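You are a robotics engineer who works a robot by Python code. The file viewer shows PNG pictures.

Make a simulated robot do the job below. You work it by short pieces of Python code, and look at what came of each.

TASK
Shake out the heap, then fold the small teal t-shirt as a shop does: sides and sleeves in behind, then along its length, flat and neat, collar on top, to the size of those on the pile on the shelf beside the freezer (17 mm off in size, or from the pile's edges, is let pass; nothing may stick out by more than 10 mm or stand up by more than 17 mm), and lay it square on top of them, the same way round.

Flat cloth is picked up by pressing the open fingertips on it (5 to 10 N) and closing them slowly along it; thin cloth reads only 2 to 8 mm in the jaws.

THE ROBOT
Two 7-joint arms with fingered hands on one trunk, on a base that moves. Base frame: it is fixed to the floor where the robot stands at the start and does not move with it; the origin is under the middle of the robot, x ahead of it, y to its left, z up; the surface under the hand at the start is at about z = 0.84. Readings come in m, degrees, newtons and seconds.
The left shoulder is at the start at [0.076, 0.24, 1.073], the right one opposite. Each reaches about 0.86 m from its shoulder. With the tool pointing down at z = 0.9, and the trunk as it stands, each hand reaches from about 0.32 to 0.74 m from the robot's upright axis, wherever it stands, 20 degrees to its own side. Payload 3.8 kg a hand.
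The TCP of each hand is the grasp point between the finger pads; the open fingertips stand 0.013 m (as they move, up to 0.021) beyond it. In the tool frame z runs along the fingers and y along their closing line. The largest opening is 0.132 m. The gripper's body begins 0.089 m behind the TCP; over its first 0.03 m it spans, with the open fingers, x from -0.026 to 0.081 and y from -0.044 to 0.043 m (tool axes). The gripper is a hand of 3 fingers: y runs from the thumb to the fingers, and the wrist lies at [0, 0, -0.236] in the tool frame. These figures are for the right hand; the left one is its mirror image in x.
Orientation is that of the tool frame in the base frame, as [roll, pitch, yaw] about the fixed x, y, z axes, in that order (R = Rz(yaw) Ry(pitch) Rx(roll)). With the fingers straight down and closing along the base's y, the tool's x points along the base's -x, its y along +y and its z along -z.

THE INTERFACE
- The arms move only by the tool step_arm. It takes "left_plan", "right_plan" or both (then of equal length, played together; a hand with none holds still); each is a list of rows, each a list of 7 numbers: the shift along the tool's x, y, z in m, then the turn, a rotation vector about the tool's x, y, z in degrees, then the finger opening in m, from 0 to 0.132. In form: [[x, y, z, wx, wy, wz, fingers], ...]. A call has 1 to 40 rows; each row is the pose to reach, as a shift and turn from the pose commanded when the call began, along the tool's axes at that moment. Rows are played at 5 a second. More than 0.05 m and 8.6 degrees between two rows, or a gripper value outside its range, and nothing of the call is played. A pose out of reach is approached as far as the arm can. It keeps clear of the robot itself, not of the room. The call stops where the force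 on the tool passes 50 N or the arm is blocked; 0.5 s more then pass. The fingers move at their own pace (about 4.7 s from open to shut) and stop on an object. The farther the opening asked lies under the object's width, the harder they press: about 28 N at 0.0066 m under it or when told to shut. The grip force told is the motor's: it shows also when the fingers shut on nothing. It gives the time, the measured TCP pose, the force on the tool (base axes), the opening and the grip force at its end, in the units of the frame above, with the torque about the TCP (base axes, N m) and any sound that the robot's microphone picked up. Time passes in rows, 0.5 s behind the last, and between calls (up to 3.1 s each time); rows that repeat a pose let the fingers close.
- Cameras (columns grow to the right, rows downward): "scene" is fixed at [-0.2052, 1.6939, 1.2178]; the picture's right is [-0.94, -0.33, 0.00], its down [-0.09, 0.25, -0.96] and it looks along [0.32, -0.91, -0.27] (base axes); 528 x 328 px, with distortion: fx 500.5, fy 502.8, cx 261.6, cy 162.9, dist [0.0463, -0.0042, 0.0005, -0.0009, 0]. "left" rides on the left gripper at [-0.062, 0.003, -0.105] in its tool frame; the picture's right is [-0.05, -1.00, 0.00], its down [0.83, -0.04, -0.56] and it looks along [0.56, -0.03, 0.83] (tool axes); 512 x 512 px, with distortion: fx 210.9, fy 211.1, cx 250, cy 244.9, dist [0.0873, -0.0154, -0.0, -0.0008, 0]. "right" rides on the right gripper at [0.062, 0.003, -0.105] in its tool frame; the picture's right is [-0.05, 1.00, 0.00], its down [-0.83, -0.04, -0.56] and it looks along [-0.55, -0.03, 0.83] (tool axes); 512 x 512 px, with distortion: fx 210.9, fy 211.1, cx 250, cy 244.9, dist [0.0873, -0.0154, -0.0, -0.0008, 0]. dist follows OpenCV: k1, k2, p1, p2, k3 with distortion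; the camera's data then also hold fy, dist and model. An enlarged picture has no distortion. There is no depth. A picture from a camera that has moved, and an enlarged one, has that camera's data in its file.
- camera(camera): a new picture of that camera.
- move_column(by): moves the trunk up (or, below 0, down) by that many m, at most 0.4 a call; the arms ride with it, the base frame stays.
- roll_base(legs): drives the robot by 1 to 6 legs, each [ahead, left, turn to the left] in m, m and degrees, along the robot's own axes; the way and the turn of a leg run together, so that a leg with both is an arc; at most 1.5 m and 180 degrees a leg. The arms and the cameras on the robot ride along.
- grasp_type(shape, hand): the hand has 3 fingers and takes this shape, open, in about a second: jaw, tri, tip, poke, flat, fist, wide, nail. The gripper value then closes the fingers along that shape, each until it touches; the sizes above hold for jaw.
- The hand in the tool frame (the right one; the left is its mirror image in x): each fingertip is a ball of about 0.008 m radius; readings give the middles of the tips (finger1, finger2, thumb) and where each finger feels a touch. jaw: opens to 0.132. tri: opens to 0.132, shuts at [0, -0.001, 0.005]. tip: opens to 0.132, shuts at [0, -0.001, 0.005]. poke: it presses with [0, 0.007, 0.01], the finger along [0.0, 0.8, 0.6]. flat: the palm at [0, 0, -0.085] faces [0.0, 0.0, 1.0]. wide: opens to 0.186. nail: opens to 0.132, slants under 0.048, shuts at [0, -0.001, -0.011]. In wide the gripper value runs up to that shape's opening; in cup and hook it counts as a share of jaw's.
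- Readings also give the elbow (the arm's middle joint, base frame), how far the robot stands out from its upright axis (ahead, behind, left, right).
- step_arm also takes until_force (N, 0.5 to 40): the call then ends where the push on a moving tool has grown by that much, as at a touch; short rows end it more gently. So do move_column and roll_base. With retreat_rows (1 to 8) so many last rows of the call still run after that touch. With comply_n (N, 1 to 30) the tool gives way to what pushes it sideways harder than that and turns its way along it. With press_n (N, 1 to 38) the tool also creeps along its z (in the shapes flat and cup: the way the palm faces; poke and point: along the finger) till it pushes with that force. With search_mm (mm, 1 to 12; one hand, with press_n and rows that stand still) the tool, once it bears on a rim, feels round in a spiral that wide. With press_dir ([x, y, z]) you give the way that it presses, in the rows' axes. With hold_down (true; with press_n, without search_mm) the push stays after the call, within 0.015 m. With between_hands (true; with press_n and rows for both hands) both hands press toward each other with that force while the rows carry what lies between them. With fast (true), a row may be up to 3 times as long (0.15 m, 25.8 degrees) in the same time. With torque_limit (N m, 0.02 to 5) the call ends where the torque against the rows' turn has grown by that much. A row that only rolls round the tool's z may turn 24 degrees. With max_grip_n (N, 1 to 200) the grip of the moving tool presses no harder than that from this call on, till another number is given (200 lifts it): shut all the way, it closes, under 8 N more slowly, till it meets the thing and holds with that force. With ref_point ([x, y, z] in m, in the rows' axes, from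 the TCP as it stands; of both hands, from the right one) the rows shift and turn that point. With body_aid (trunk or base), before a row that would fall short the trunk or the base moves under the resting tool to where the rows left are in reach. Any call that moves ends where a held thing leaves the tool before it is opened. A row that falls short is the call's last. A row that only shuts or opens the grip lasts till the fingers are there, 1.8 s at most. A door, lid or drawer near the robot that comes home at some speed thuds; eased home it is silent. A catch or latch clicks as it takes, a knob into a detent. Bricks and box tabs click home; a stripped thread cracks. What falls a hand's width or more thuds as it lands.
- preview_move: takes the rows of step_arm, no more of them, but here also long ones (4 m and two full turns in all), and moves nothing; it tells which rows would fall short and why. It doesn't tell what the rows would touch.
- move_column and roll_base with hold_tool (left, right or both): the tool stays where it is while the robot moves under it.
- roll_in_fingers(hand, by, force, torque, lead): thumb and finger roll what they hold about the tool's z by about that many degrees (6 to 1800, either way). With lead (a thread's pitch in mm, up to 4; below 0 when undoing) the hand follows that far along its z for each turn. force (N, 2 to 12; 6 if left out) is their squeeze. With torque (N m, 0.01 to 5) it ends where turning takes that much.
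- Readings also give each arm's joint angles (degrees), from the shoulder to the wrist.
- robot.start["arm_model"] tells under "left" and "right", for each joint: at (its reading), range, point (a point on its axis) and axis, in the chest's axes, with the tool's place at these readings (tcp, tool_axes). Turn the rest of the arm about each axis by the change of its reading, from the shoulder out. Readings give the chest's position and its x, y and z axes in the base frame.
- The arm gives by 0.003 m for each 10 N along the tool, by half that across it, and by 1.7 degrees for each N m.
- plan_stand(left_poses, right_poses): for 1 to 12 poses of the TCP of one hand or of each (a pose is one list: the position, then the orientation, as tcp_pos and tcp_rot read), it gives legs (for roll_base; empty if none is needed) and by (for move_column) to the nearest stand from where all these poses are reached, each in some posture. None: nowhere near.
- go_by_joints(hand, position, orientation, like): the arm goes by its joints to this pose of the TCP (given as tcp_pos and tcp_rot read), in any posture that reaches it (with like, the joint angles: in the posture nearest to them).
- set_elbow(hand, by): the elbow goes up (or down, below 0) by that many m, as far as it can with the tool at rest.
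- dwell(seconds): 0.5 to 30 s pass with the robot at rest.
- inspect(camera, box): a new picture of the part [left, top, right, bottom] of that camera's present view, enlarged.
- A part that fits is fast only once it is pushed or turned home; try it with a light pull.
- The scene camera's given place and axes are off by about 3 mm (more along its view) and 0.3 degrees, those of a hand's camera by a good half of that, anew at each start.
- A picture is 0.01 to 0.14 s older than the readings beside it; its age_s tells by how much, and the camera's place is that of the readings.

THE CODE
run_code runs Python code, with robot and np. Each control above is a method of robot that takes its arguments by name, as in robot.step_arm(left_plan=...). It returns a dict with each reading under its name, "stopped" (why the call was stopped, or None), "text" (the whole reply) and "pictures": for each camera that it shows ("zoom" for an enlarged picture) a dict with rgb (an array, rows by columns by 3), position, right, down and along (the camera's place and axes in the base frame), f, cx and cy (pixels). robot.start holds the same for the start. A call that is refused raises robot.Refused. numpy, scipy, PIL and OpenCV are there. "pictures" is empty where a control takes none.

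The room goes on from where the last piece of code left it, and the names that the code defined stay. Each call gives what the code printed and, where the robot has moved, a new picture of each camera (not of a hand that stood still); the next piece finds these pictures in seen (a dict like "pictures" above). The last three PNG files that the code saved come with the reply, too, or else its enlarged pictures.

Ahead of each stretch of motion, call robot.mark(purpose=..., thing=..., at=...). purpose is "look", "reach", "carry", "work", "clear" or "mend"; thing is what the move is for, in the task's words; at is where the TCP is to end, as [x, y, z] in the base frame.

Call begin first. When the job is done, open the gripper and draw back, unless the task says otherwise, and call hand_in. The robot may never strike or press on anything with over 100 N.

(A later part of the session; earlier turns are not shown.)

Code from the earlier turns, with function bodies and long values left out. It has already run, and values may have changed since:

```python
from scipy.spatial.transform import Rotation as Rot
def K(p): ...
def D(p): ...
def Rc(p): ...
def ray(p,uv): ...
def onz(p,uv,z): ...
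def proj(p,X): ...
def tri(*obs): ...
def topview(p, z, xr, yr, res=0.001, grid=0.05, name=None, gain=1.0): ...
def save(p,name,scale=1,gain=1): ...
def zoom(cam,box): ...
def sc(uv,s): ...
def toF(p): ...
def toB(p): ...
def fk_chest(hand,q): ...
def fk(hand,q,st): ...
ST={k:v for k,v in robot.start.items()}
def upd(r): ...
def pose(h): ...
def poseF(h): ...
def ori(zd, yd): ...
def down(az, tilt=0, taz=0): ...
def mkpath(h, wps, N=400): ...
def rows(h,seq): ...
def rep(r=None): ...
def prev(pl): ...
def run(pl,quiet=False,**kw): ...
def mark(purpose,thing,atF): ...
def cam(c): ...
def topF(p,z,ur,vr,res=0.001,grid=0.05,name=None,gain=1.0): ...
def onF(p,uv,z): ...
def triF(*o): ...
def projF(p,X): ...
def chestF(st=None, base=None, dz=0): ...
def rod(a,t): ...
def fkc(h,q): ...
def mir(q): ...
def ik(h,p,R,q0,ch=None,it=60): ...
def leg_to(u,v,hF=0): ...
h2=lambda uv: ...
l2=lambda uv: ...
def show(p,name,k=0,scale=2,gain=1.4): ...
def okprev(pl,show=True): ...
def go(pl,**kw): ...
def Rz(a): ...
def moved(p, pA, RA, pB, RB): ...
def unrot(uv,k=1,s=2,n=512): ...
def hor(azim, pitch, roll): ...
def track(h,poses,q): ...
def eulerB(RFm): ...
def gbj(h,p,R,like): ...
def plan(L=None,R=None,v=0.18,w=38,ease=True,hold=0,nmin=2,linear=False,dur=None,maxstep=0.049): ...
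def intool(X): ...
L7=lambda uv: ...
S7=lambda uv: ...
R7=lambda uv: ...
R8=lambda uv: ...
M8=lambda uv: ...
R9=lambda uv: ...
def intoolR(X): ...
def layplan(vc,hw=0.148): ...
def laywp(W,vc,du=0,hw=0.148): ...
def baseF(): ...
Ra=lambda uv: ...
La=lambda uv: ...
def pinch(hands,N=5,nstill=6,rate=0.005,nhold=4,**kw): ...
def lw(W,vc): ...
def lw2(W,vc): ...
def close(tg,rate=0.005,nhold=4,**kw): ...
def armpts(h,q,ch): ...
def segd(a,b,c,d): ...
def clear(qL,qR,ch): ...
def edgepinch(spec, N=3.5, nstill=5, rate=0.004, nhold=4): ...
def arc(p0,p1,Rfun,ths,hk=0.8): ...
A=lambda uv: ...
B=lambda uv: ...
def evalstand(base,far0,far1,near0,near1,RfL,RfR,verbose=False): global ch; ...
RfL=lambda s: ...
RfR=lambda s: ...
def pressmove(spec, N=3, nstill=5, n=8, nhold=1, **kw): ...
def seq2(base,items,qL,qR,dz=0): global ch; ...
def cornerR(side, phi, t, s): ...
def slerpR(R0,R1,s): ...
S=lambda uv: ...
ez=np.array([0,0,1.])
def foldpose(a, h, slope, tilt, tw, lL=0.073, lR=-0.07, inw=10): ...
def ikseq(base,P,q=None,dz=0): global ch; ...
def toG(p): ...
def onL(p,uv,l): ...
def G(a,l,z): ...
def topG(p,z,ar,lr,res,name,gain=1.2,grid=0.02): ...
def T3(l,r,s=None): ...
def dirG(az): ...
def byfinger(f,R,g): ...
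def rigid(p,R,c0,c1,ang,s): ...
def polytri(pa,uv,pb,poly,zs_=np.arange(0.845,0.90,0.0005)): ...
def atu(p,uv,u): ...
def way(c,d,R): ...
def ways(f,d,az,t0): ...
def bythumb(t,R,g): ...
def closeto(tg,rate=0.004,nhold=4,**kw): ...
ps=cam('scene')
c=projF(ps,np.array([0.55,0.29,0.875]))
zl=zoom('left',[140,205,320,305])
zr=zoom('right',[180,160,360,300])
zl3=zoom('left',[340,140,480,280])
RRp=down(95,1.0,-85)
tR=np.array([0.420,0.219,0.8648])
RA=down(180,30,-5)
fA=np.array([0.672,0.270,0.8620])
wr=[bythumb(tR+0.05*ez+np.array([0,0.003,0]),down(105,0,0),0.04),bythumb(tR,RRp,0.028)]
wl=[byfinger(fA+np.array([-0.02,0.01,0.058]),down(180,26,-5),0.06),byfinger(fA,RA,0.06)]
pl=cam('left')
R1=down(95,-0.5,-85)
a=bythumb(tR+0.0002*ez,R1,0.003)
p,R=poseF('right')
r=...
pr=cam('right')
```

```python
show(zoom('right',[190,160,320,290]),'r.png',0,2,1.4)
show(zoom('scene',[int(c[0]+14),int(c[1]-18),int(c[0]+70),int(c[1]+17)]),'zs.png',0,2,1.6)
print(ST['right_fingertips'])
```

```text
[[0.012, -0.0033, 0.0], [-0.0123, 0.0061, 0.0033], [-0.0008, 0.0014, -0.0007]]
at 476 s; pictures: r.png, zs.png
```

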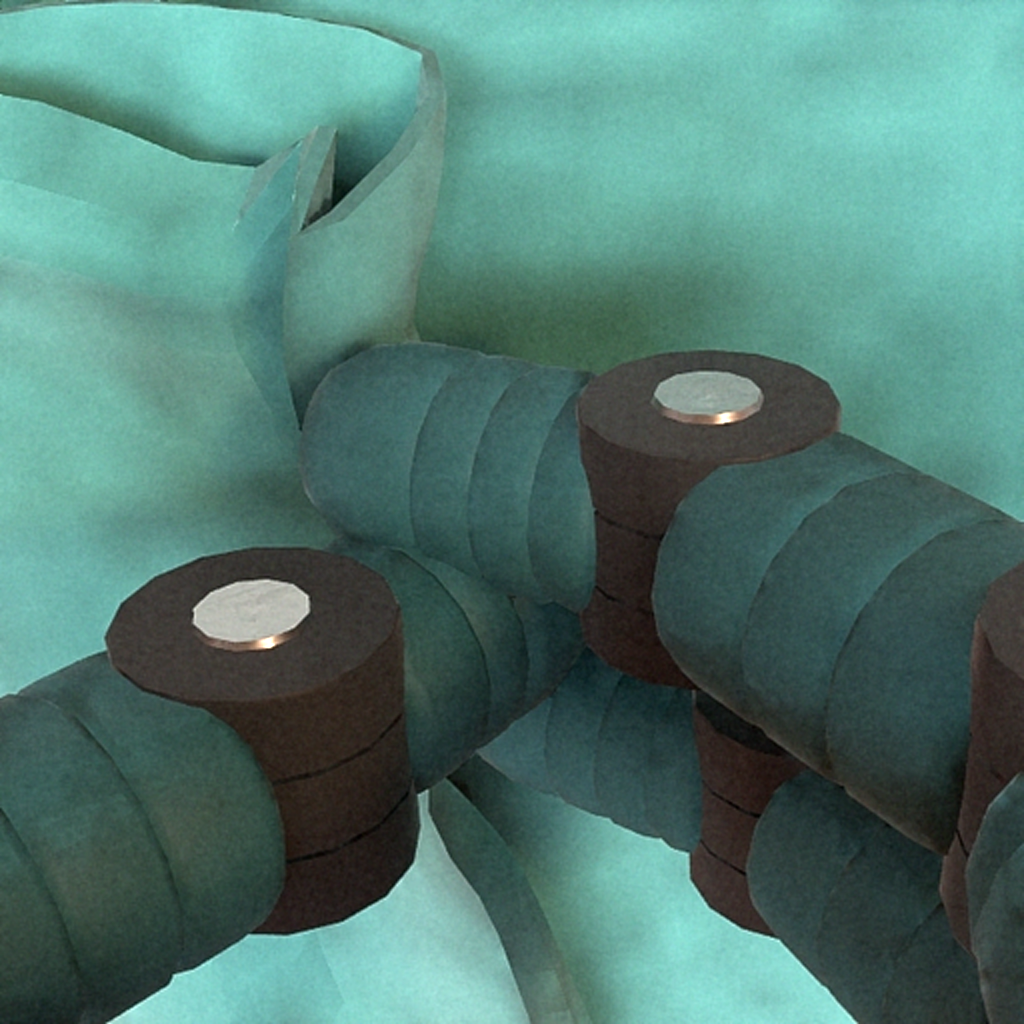

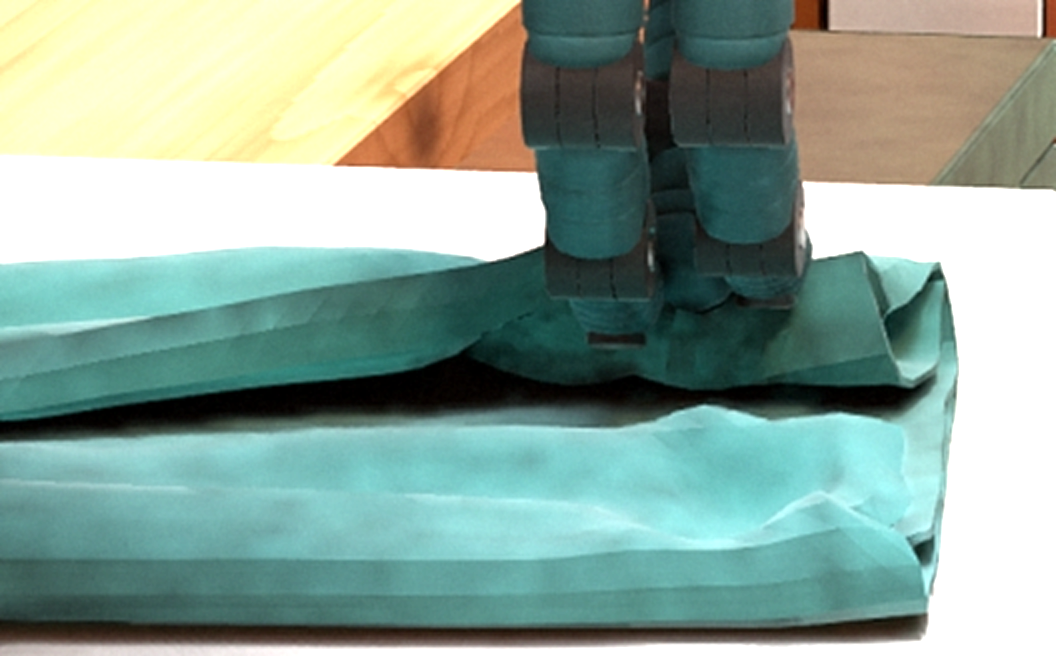

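```python
r=go(plan(R=[((0.404,0.254,0.879),down(95,6,-85),0.0),((0.402,0.263,0.870),down(95,3,-85),0.0)],v=0.02,hold=1))
pr=cam('right')
topF(pr,0.860,(0.33,0.65),(0.12,0.44),name='tr.png',gain=1.2,res=0.0005)
show(pr,'r.png',0,2,1.4)
```

```text
left F [0.7031 0.2709 0.8866] z [ 0.5  -0.04 -0.87] y [-0.87 -0.01 -0.5 ] w 0.0596 ff 0.0 f [-0.7, -0.1, 2.8] q [116.4, 24.5, -76.9, 53.3, -110.2, 68.5, 55.0]
right F [0.4012 0.263  0.87  ] z [ 0.   -0.05 -1.  ] y [-0.09  0.99 -0.05] w 0.0 ff 27.9 f [0.6, -0.7, 0.3] q [137.8, 44.8, -104.3, 110.6, 108.8, -67.6, -5.9]
stopped: None t 478.2
at 478 s; pictures: scene, right, tr.png, r.png
```

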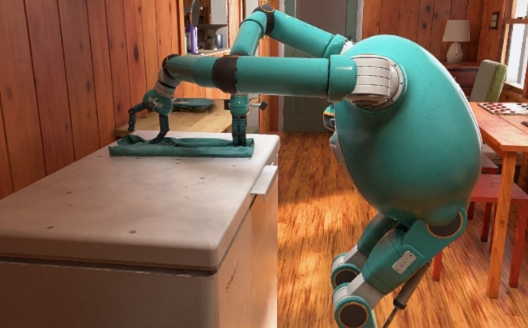

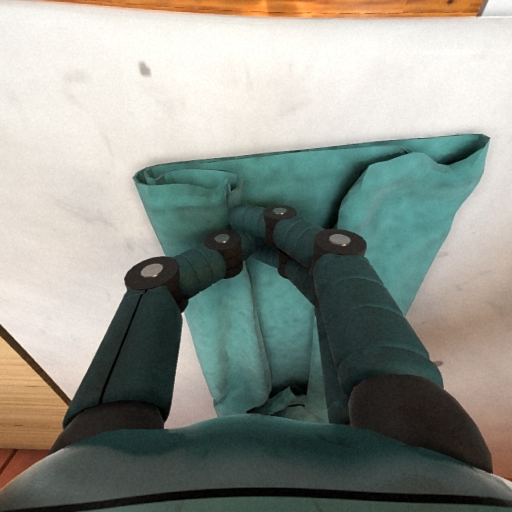

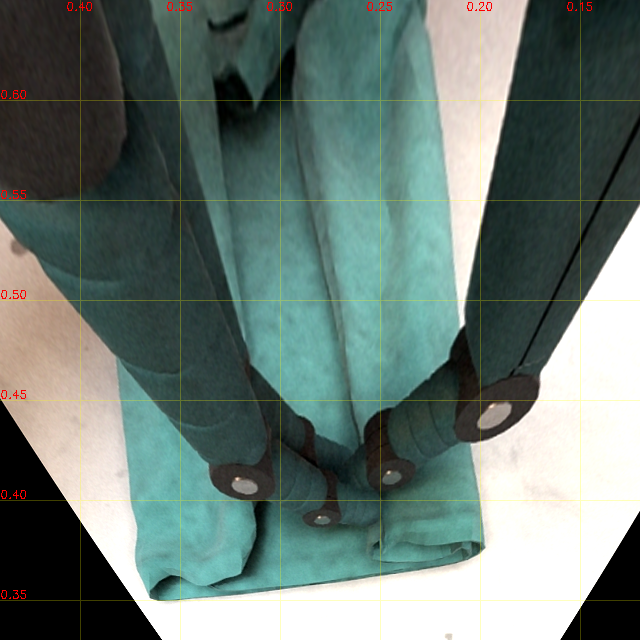

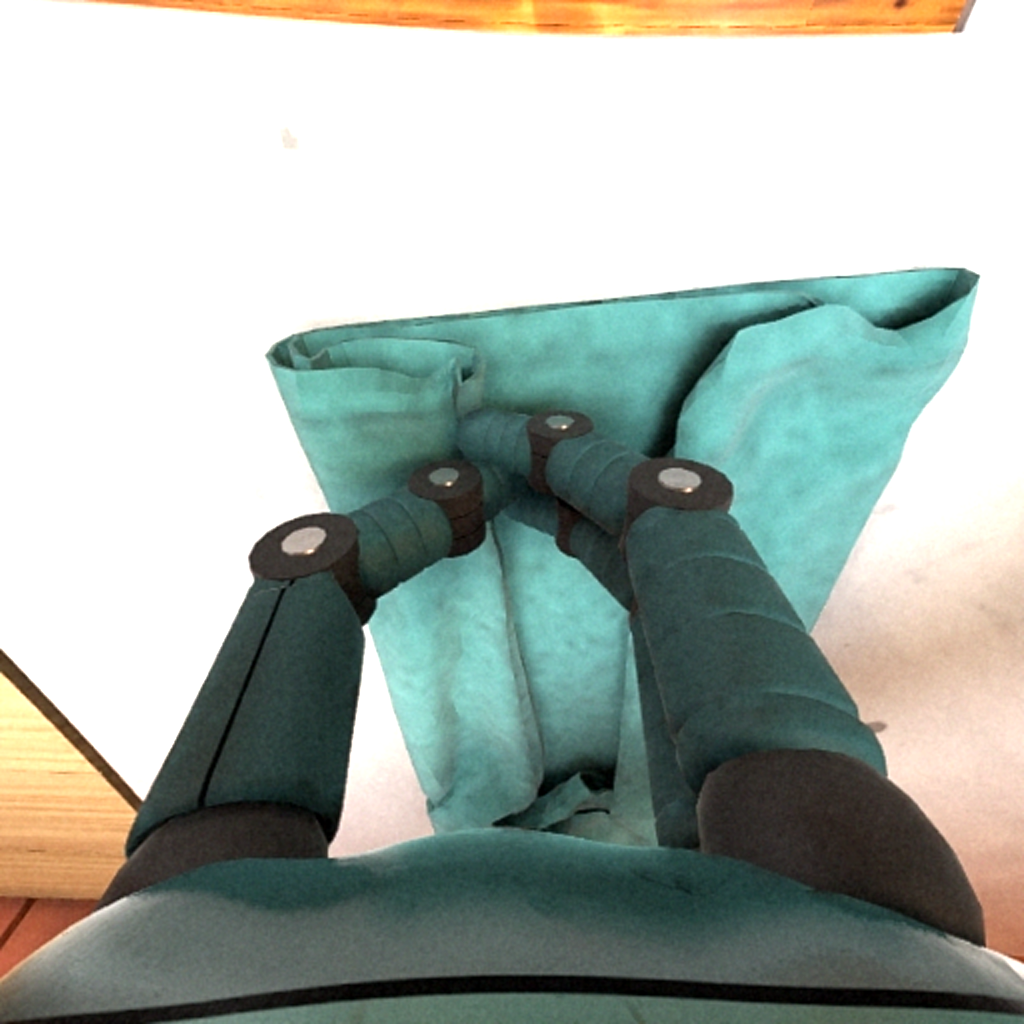

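```python
R2=down(95,0,0)
t=np.array([0.402,0.255,0.8655])
r=go(plan(R=[bythumb(t+0.002*ez,R2,0.014),bythumb(t+np.array([0,-0.003,-0.0012]),R2,0.022)],dur=[0.8,0.6],hold=3))
print(r.get('left_mean force'),r.get('right_mean force'))
def rig(p,R,c0,c1,ang,s):
    Q=Rot.from_euler('z',ang*s,degrees=True).as_matrix()
    c0_=np.array([*c0,0]); c1_=np.array([*c1,0])
    return (c0_+(c1_-c0_)*s+Q@(p-c0_), Q@R)
pL,RL_=poseF('left'); pR,RR_=poseF('right')
pL[2]=0.8858; pR[2]=min(pR[2],0.8685)-0.0005
wl=[];wr=[]
for s in (0.0,0.33,0.66,1.0):
    a=rig(pL,RL_,(0.361,0.282),(0.342,0.262),-6.0,s); b=rig(pR+np.array([-0.006,-0.0006,0]),RR_,(0.361,0.282),(0.342,0.262),-6.0,s)
    wl.append((a[0],a[1],0.06)); wr.append((b[0],b[1],0.022))
print(np.round(wl[-1][0],3),np.round(wr[-1][0],3))
pl_=plan(L=wl,R=wr,dur=[0.6,0.6,0.6,0.6],hold=2)
print(okprev(pl_))
```

```text
left F [0.7031 0.2709 0.8864] z [ 0.5  -0.04 -0.87] y [-0.87 -0.01 -0.5 ] w 0.0596 ff 0.1 f [-0.6, -0.3, 2.3] q [116.3, 24.5, -76.9, 53.3, -110.2, 68.4, 55.0]
right F [0.401 0.272 0.869] z [ 0. -0. -1.] y [-0.09  1.   -0.  ] w 0.0218 ff 0.0 f [0.2, -0.2, 2.7] q [136.9, 45.4, -103.4, 111.2, 108.0, -65.5, -5.5]
stopped: None t 480.8
[-0.54, -0.25, 2.3] [0.09, -0.24, 2.2]
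[0.681 0.215 0.886] [0.375 0.248 0.868]
16 rows: ['every row is in reach']
True
at 481 s; pictures: scene, right
```

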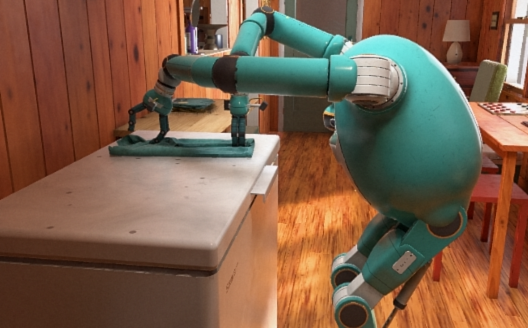

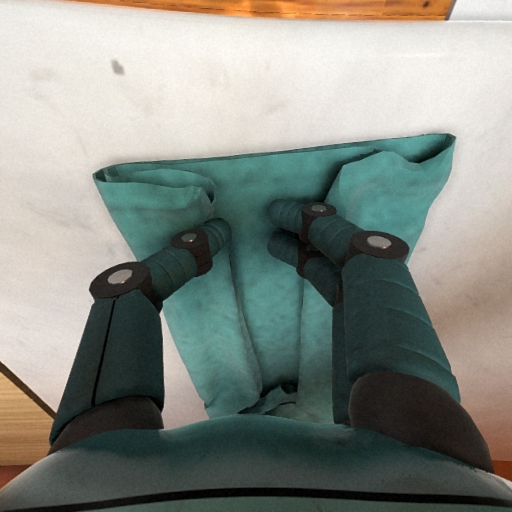

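```python
mark('work','the teal t-shirt',wr[-1][0])
r=run(pl_)
print(r.get('left_mean force'),r.get('right_mean force'))
pL,RL_=poseF('left'); pR,RR_=poseF('right')
mark('reach','right shoulder of the teal t-shirt',(0.72,0.20,0.92))
wl=[(pL+np.array([-0.003,0.003,0.035]),RL_,0.06),((0.62,0.30,0.975),down(180,18,0),0.07),((0.56,0.36,0.99),down(180,8,0),0.08)]
wr=[(pR+np.array([0,0,0.035]),RR_,0.026),((0.48,0.17,0.97),down(135,12,0),0.05),((0.62,0.17,0.985),down(175,20,0),0.07)]
r=go(plan(L=wl,R=wr,dur=[0.8,1.4,1.4],hold=1))
pl=cam('left'); pr=cam('right')
topF(pl,0.858,(0.30,0.82),(0.08,0.44),name='tl.png',gain=1.2,res=0.0006)
topF(pr,0.863,(0.30,0.82),(0.08,0.44),name='tr.png',gain=1.2,res=0.0006)
show(zoom('scene',[int(c[0]-90),int(c[1]-56),int(c[0]+90),int(c[1]+56)]),'zs.png',0,2,1.4)
```

```text
left F [0.6813 0.2153 0.886 ] z [ 0.49 -0.1  -0.87] y [-0.87  0.07 -0.5 ] w 0.0599 ff 0.2 f [-0.9, 0.4, 2.5] q [117.4, 19.8, -76.6, 53.1, -110.0, 68.1, 54.0]
right F [0.3745 0.2484 0.8685] z [ 0. -0. -1.] y [0.01 1.   0.  ] w 0.0218 ff 0.0 f [1.2, 0.3, 3.7] q [138.0, 49.7, -104.3, 119.5, 105.9, -63.8, 4.7]
stopped: None t 484.2
[-0.93, 0.25, 2.58] [1.09, 0.39, 3.66]
left F [0.5606 0.3599 0.9888] z [ 0.15 -0.   -0.99] y [-0.99  0.   -0.15] w 0.0784 ff 0.0 f [0.2, -0.4, 0.5] q [122.1, 45.5, -69.6, 79.7, -87.4, 96.4, 58.4]
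right F [0.6196 0.1683 0.9836] z [ 0.34  0.   -0.94] y [-0.94  0.09 -0.34] w 0.0688 ff 0.0 f [-0.2, -1.3, 0.0] q [135.1, 57.3, -97.0, 86.1, 97.1, -73.9, -114.6]
stopped: None t 488.7
at 489 s; pictures: scene, right, left, tl.png, tr.png, zs.png
```

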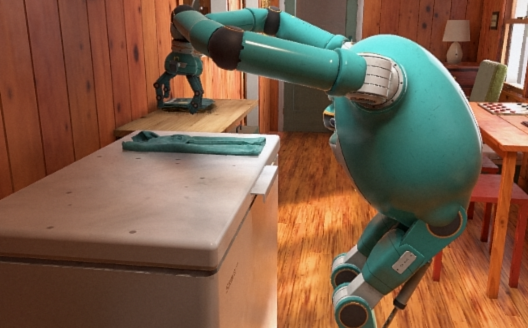

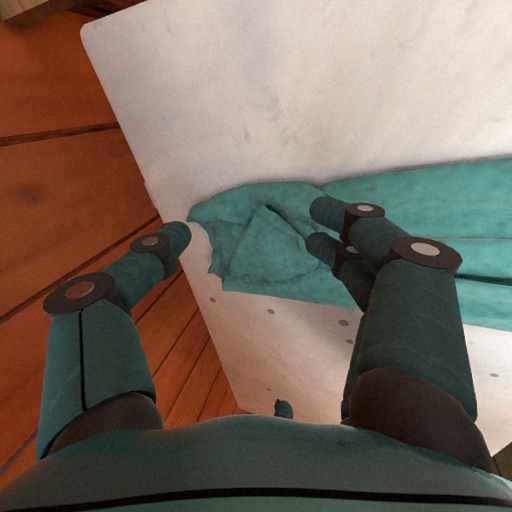

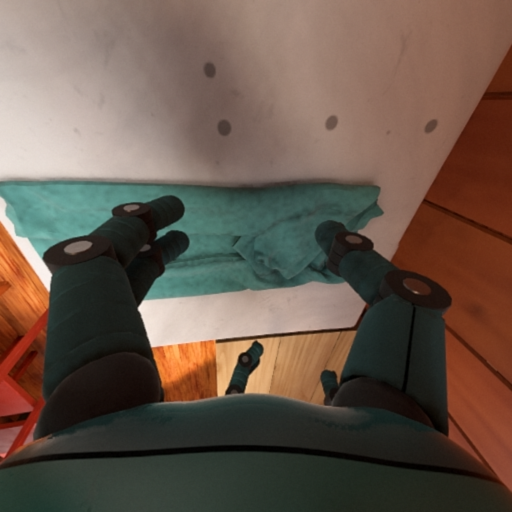

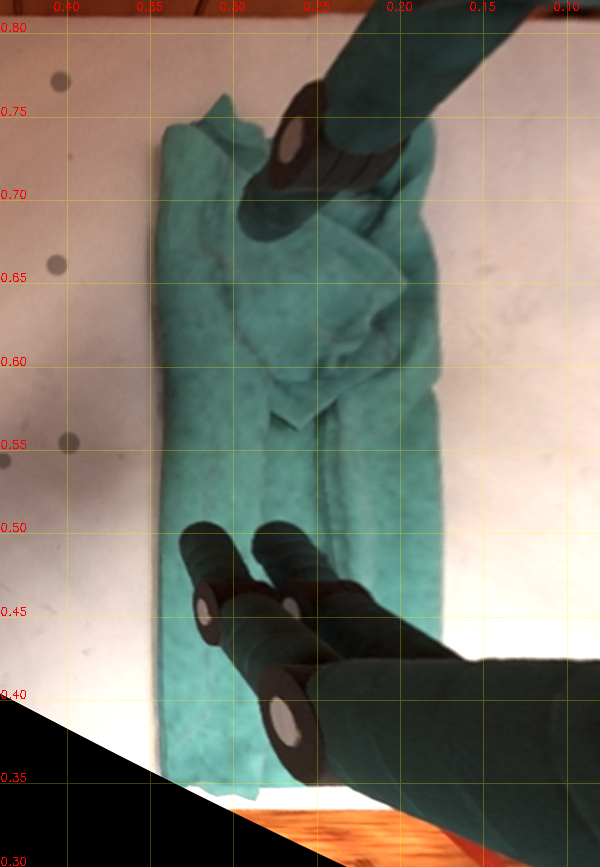

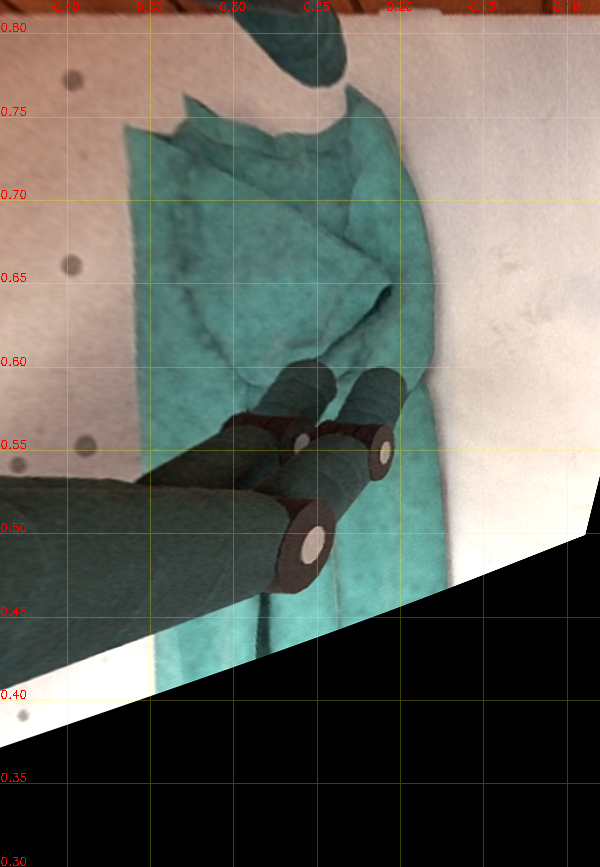

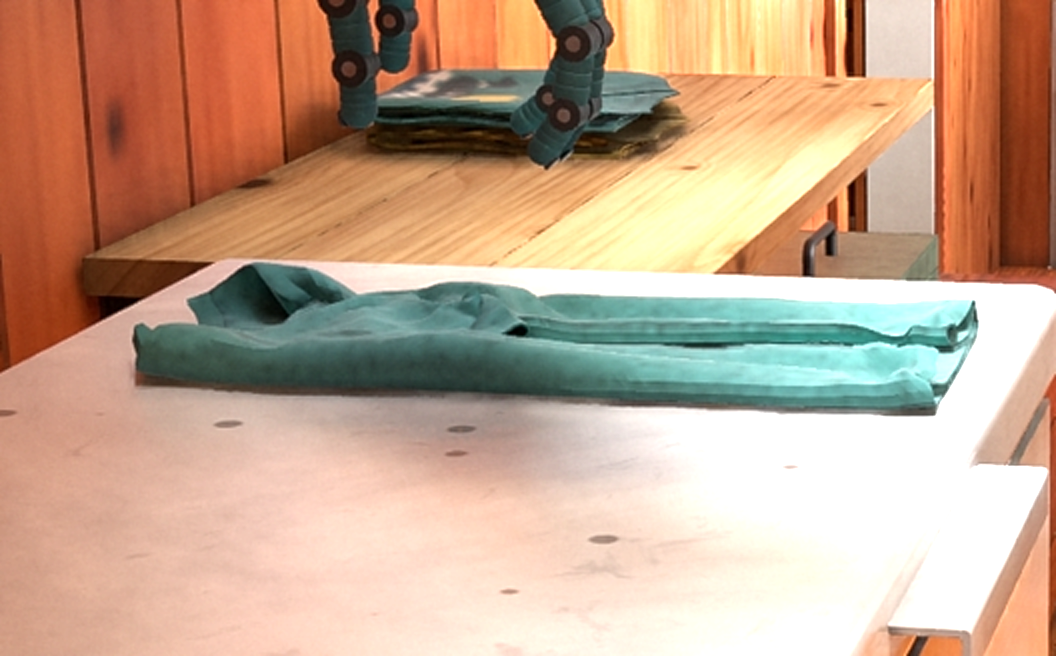

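```python
cs=projF(ps,np.array([0.72,0.21,0.872]))
zs=zoom('scene',[int(cs[0]-26),int(cs[1]-16),int(cs[0]+26),int(cs[1]+16)]); show(zs,'zs.png',0,2,1.7)
cr=projF(pr,np.array([0.715,0.215,0.872]))
zr=zoom('right',[int(cr[0]-50),int(cr[1]-45),int(cr[0]+50),int(cr[1]+55)]); show(zr,'r.png',0,2,1.6)
cl=projF(pl,np.array([0.70,0.215,0.872]))
zl=zoom('left',[int(cl[0]-60),int(cl[1]-60),int(cl[0]+50),int(cl[1]+50)]); show(zl,'l.png',0,2,1.7)
```

```text
at 489 s; pictures: zs.png, r.png, l.png
```

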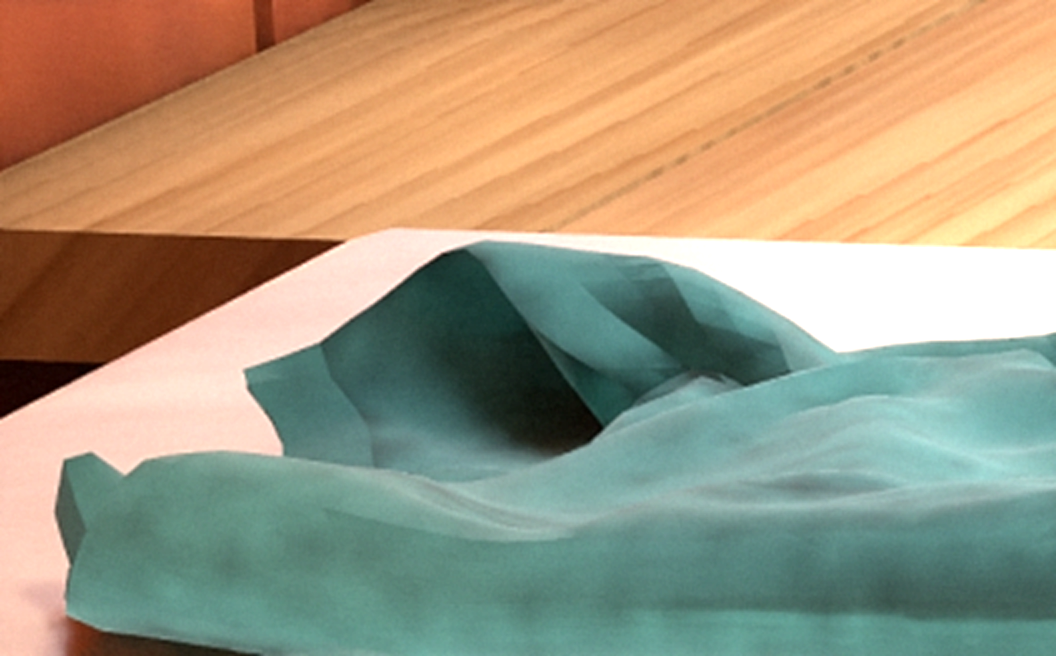

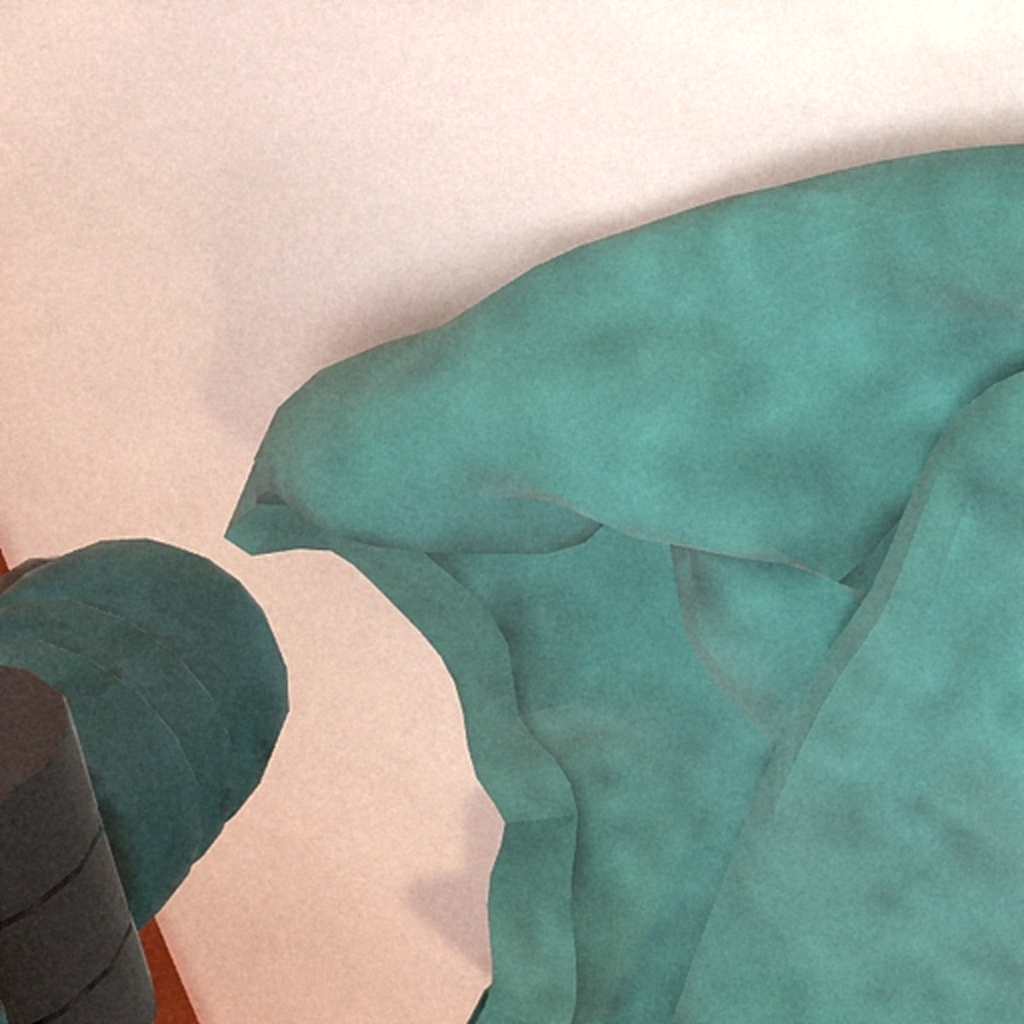

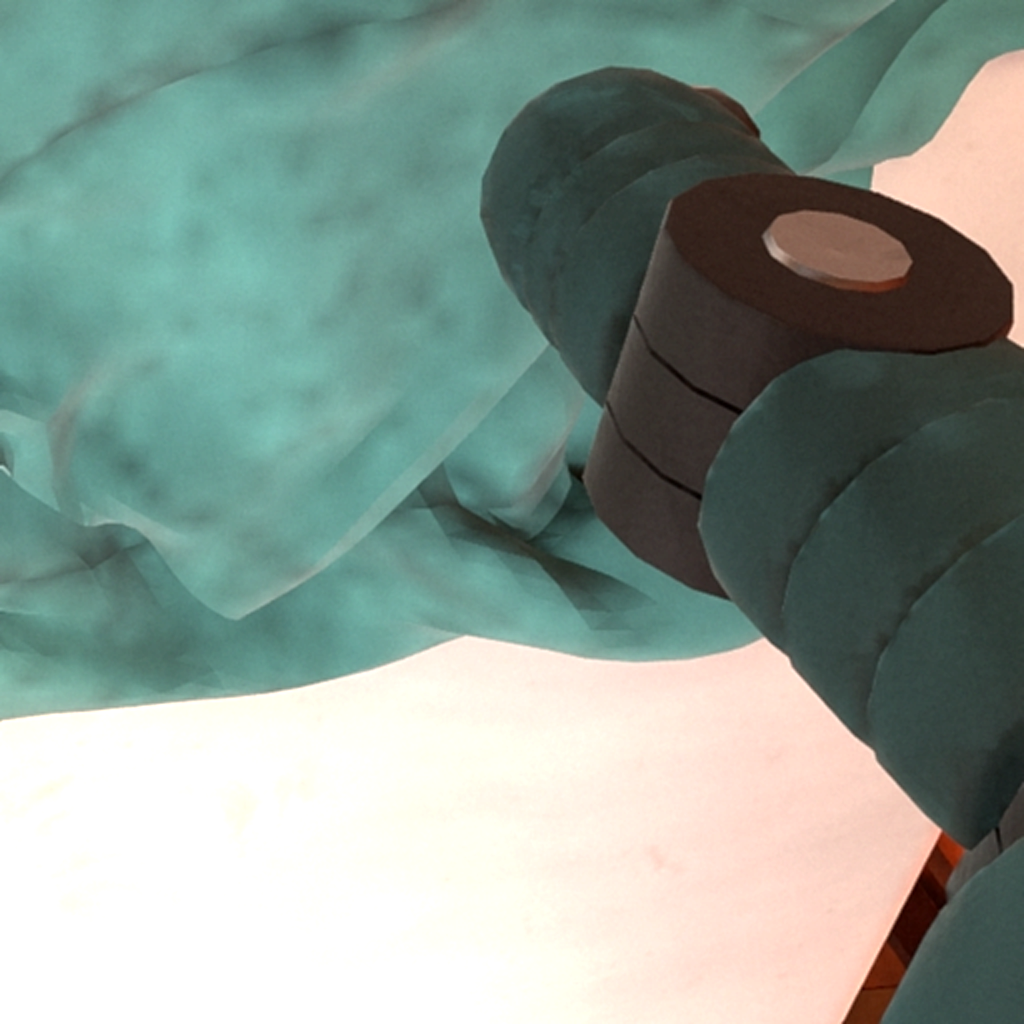

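```python
print('apex',triF((zs,S((478,243))),(zr,S((300,505)))), triF((zs,S((478,243))),(zr,S((350,530)))))
g=0.04
RLs=down(180,35,-12); RRs=down(180,35,3)
wl=[byfinger(np.array([0.705,0.325,0.905]),RLs,g),byfinger(np.array([0.712,0.322,0.8600]),RLs,g),byfinger(np.array([0.712,0.322,0.8595]),RLs,g),byfinger(np.array([0.712,0.322,0.8595]),RLs,g),byfinger(np.array([0.712,0.322,0.8592]),RLs,g)]
wr=[byfinger(np.array([0.712,0.228,0.925]),RRs,g),byfinger(np.array([0.721,0.241,0.897]),RRs,g),byfinger(np.array([0.723,0.230,0.886]),RRs,g),byfinger(np.array([0.723,0.205,0.875]),RRs,g),byfinger(np.array([0.723,0.194,0.8645]),RRs,g)]
pl_=plan(L=wl,R=wr,dur=[1.6,1.0,0.5,0.8,0.8],hold=5)
print(okprev(pl_))
o=ikseq(baseF(),[((a[0],a[1]),(b[0],b[1])) for a,b in zip(wl,wr)])
```

```text
apex (array([0.7309, 0.2107, 0.8886]), [0.0024, 0.0024]) (array([0.7277, 0.2149, 0.8883]), [0.0005, 0.0005])
31 rows: ['every row is in reach']
True
[0.726 0.327 0.925] [ 118.   36.  -80.   61. -105.   61.   53.] 0.0 0.0 [0.732 0.228 0.945] [ 124.   42.  -91.   66.   77.  -63. -120.] 0.0 0.0 cl 0.101
[0.733 0.324 0.88 ] [ 115.   33.  -84.   58. -105.   56.   54.] 0.0 0.0 [0.741 0.241 0.917] [ 119.   38.  -86.   61.   73.  -64. -121.] 0.0 0.0 cl 0.09
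[0.733 0.324 0.88 ] [ 116.   34.  -85.   58. -105.   55.   54.] 0.0 0.0 [0.743 0.23  0.906] [ 117.   39.  -84.   62.   70.  -64. -121.] 0.0 0.0 cl 0.098
[0.733 0.324 0.88 ] [ 116.   34.  -85.   58. -104.   55.   54.] 0.0 0.0 [0.743 0.205 0.895] [ 115.   43.  -83.   65.   69.  -63. -121.] 0.0 0.0 cl 0.121
[0.733 0.324 0.879] [ 116.   34.  -86.   58. -104.   55.   54.] 0.0 0.0 [0.743 0.194 0.885] [ 113.   44.  -83.   66.   68.  -62. -121.] 0.0 0.0 cl 0.131
at 489 s; pictures: scene
```

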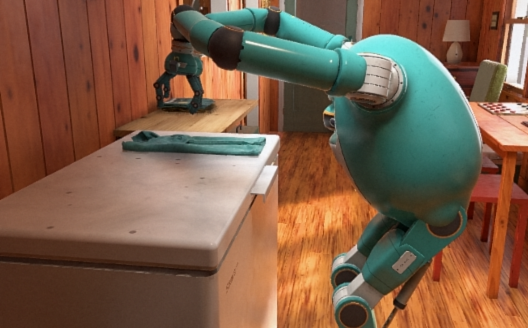

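```python
mark('work','shoulders of the teal t-shirt',wr[-1][0])
r=run(pl_)
print(r.get('left_mean force'),r.get('right_mean force'))
pl=cam('left'); pr=cam('right')
show(pr,'r.png',0,2,1.6); show(pl,'l.png',0,2,1.6)
show(zoom('scene',[int(cs[0]-40),int(cs[1]-20),int(cs[0]+50),int(cs[1]+36)]),'zs.png',0,2,1.6)
```

```text
left F [0.7317 0.3238 0.8795] z [ 0.55 -0.12 -0.82] y [-0.83 -0.04 -0.56] w 0.0403 ff 0.1 f [-0.6, -0.5, 2.4] q [111.5, 32.7, -75.0, 57.6, -111.3, 60.1, 51.6]
right F [0.7437 0.1934 0.8853] z [ 0.57  0.03 -0.82] y [-0.82  0.01 -0.57] w 0.04 ff 0.0 f [0.2, -0.2, 0.8] q [122.9, 43.5, -101.7, 65.9, 80.7, -52.1, -118.7]
stopped: None t 495.3
[-0.91, -0.41, 2.3] [0.28, -0.15, 0.67]
at 495 s; pictures: scene, right, left, r.png, l.png, zs.png
```

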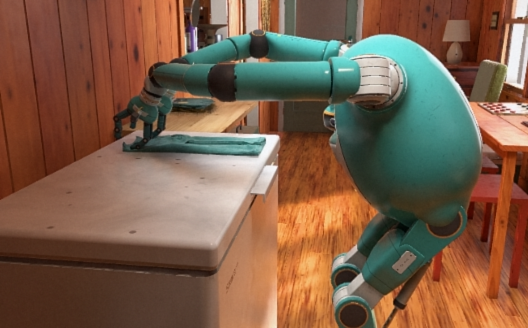

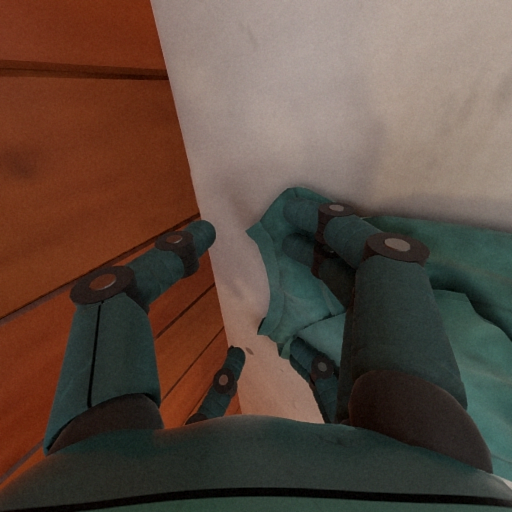

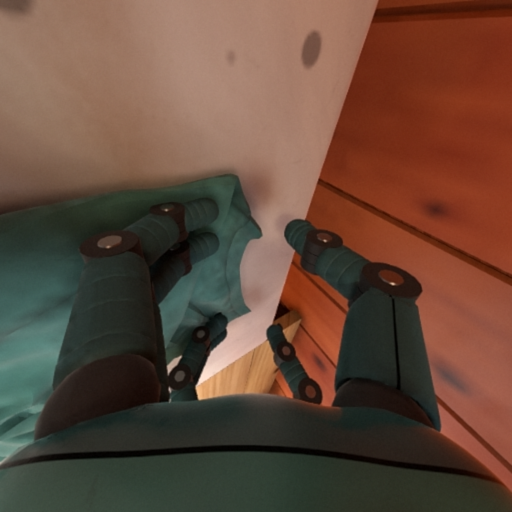

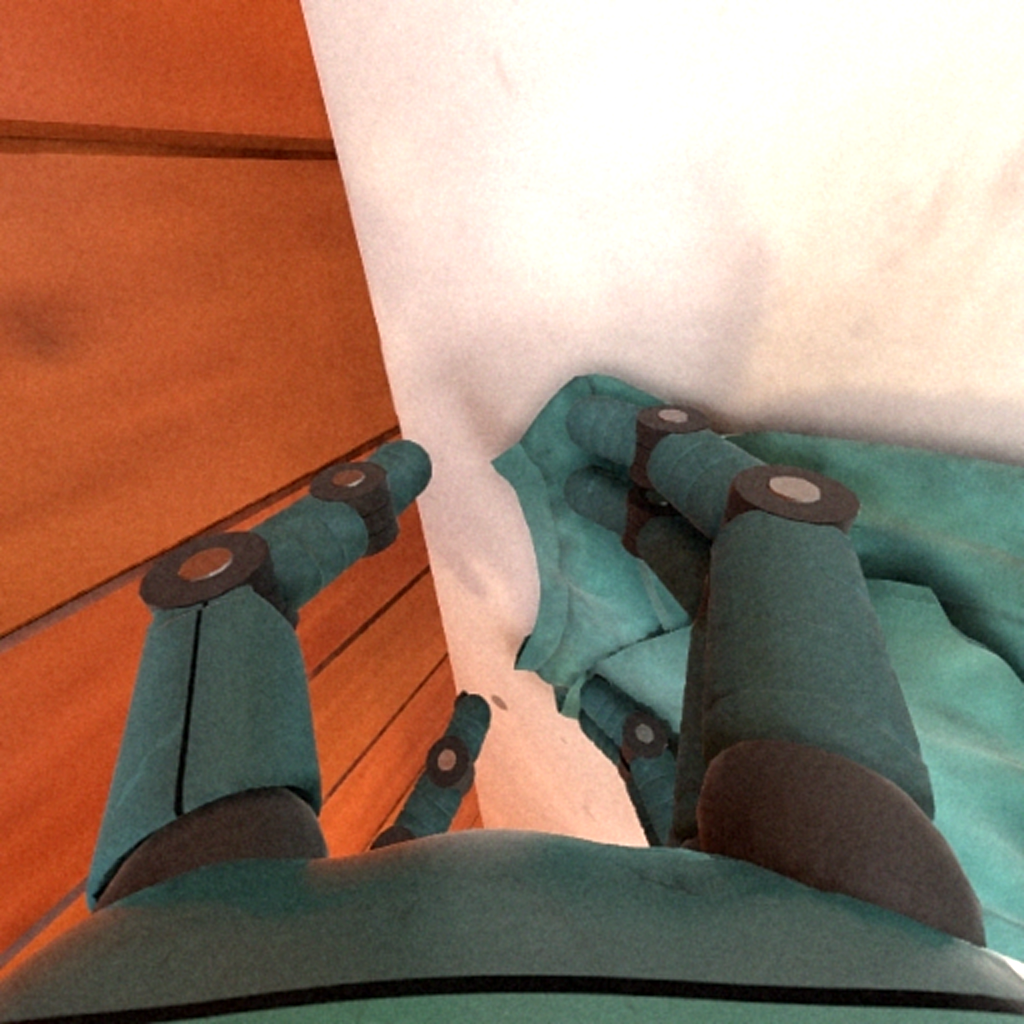

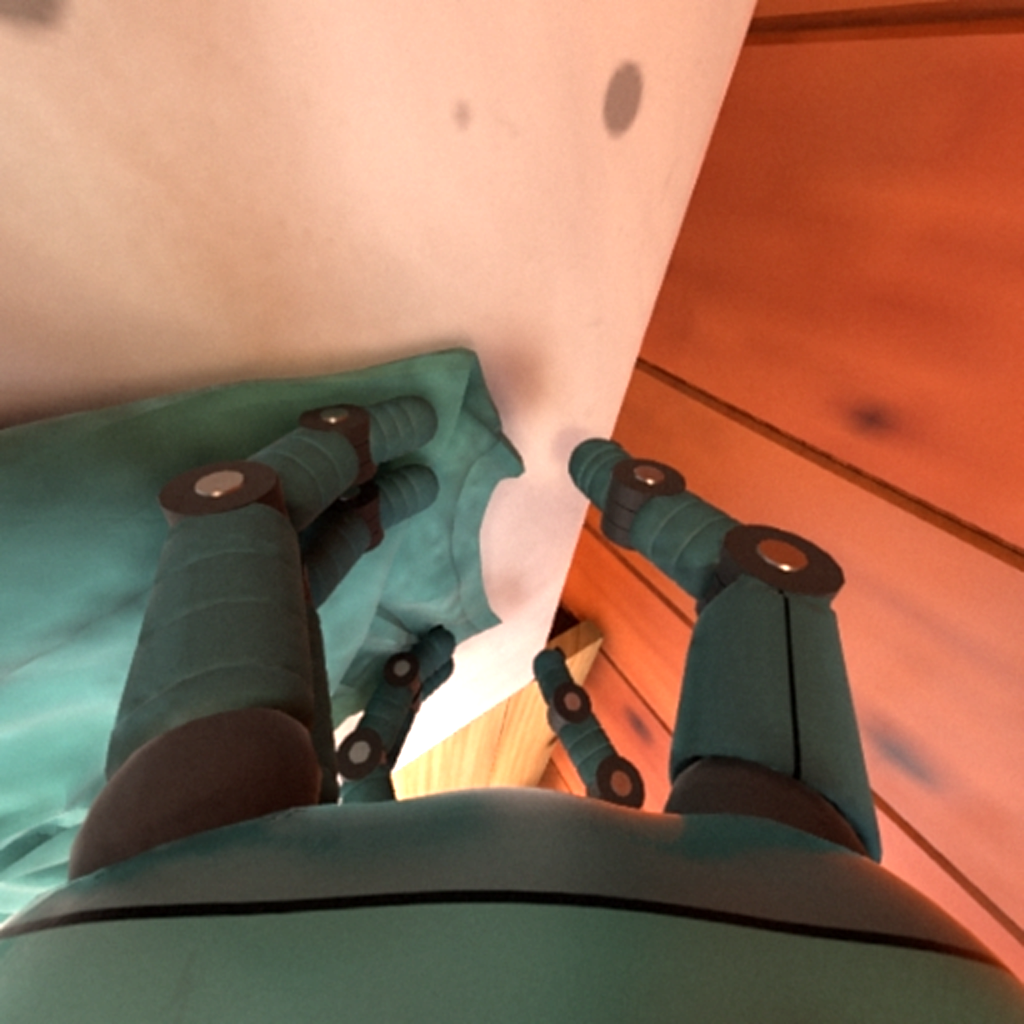

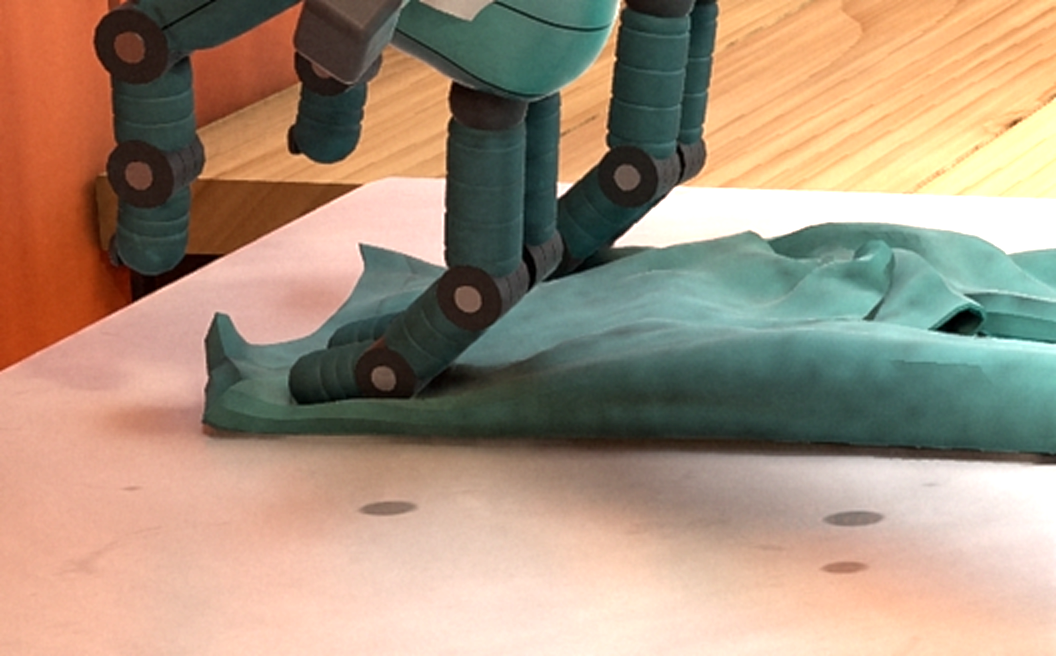

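```python
pL,RL_=poseF('left'); pR,RR_=poseF('right')
r=go(plan(L=[(pL-0.0018*ez,RL_,0.04)],R=[(pR-0.0035*ez,RR_,0.04)],dur=[0.6],hold=5))
print(r.get('left_mean force'),r.get('right_mean force'))
mark('clear','shoulders of the teal t-shirt',(0.60,0.18,0.985))
wl=[(pL+np.array([-0.002,0,0.035]),RL_,0.045),((0.67,0.34,0.965),down(180,24,-5),0.06),((0.61,0.35,0.985),down(180,12,0),0.08)]
wr=[(pR+np.array([-0.002,0,0.035]),RR_,0.045),((0.68,0.18,0.97),down(180,24,3),0.06),((0.61,0.175,0.99),down(180,12,0),0.08)]
r=go(plan(L=wl,R=wr,dur=[0.8,0.8,0.8],hold=1))
pl=cam('left'); pr=cam('right')
topF(pl,0.858,(0.50,0.82),(0.10,0.42),name='tl.png',gain=1.3,res=0.0004)
topF(pr,0.863,(0.50,0.82),(0.10,0.42),name='tr.png',gain=1.3,res=0.0004)
show(zoom('scene',[int(cs[0]-40),int(cs[1]-20),int(cs[0]+50),int(cs[1]+36)]),'zs.png',0,2,1.6)
```

```text
left F [0.7316 0.3239 0.8793] z [ 0.55 -0.12 -0.82] y [-0.83 -0.04 -0.56] w 0.0396 ff 0.1 f [-1.2, -0.5, 4.8] q [111.4, 32.6, -75.0, 57.3, -111.2, 60.1, 51.4]
right F [0.7432 0.1939 0.8833] z [ 0.57  0.03 -0.82] y [-0.82  0.01 -0.57] w 0.0385 ff 0.0 f [-0.5, -0.8, 4.5] q [122.7, 43.3, -101.7, 65.7, 80.6, -52.1, -118.7]
stopped: None t 497.6
[-1.31, -0.65, 4.61] [-0.11, -0.82, 3.73]
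left F [0.6102 0.3497 0.9823] z [ 0.22 -0.   -0.98] y [-0.98  0.01 -0.22] w 0.0795 ff 0.0 f [-0.1, 0.0, 0.7] q [122.3, 39.9, -70.6, 68.5, -92.5, 92.8, 52.0]
right F [0.6105 0.1751 0.9871] z [ 0.22 -0.   -0.98] y [-0.98 -0.   -0.22] w 0.0777 ff 0.2 f [0.2, -0.7, 0.2] q [134.6, 53.9, -95.4, 78.9, 103.8, -80.1, -125.2]
stopped: None t 501.3
at 501 s; pictures: scene, right, left, tl.png, tr.png, zs.png
```

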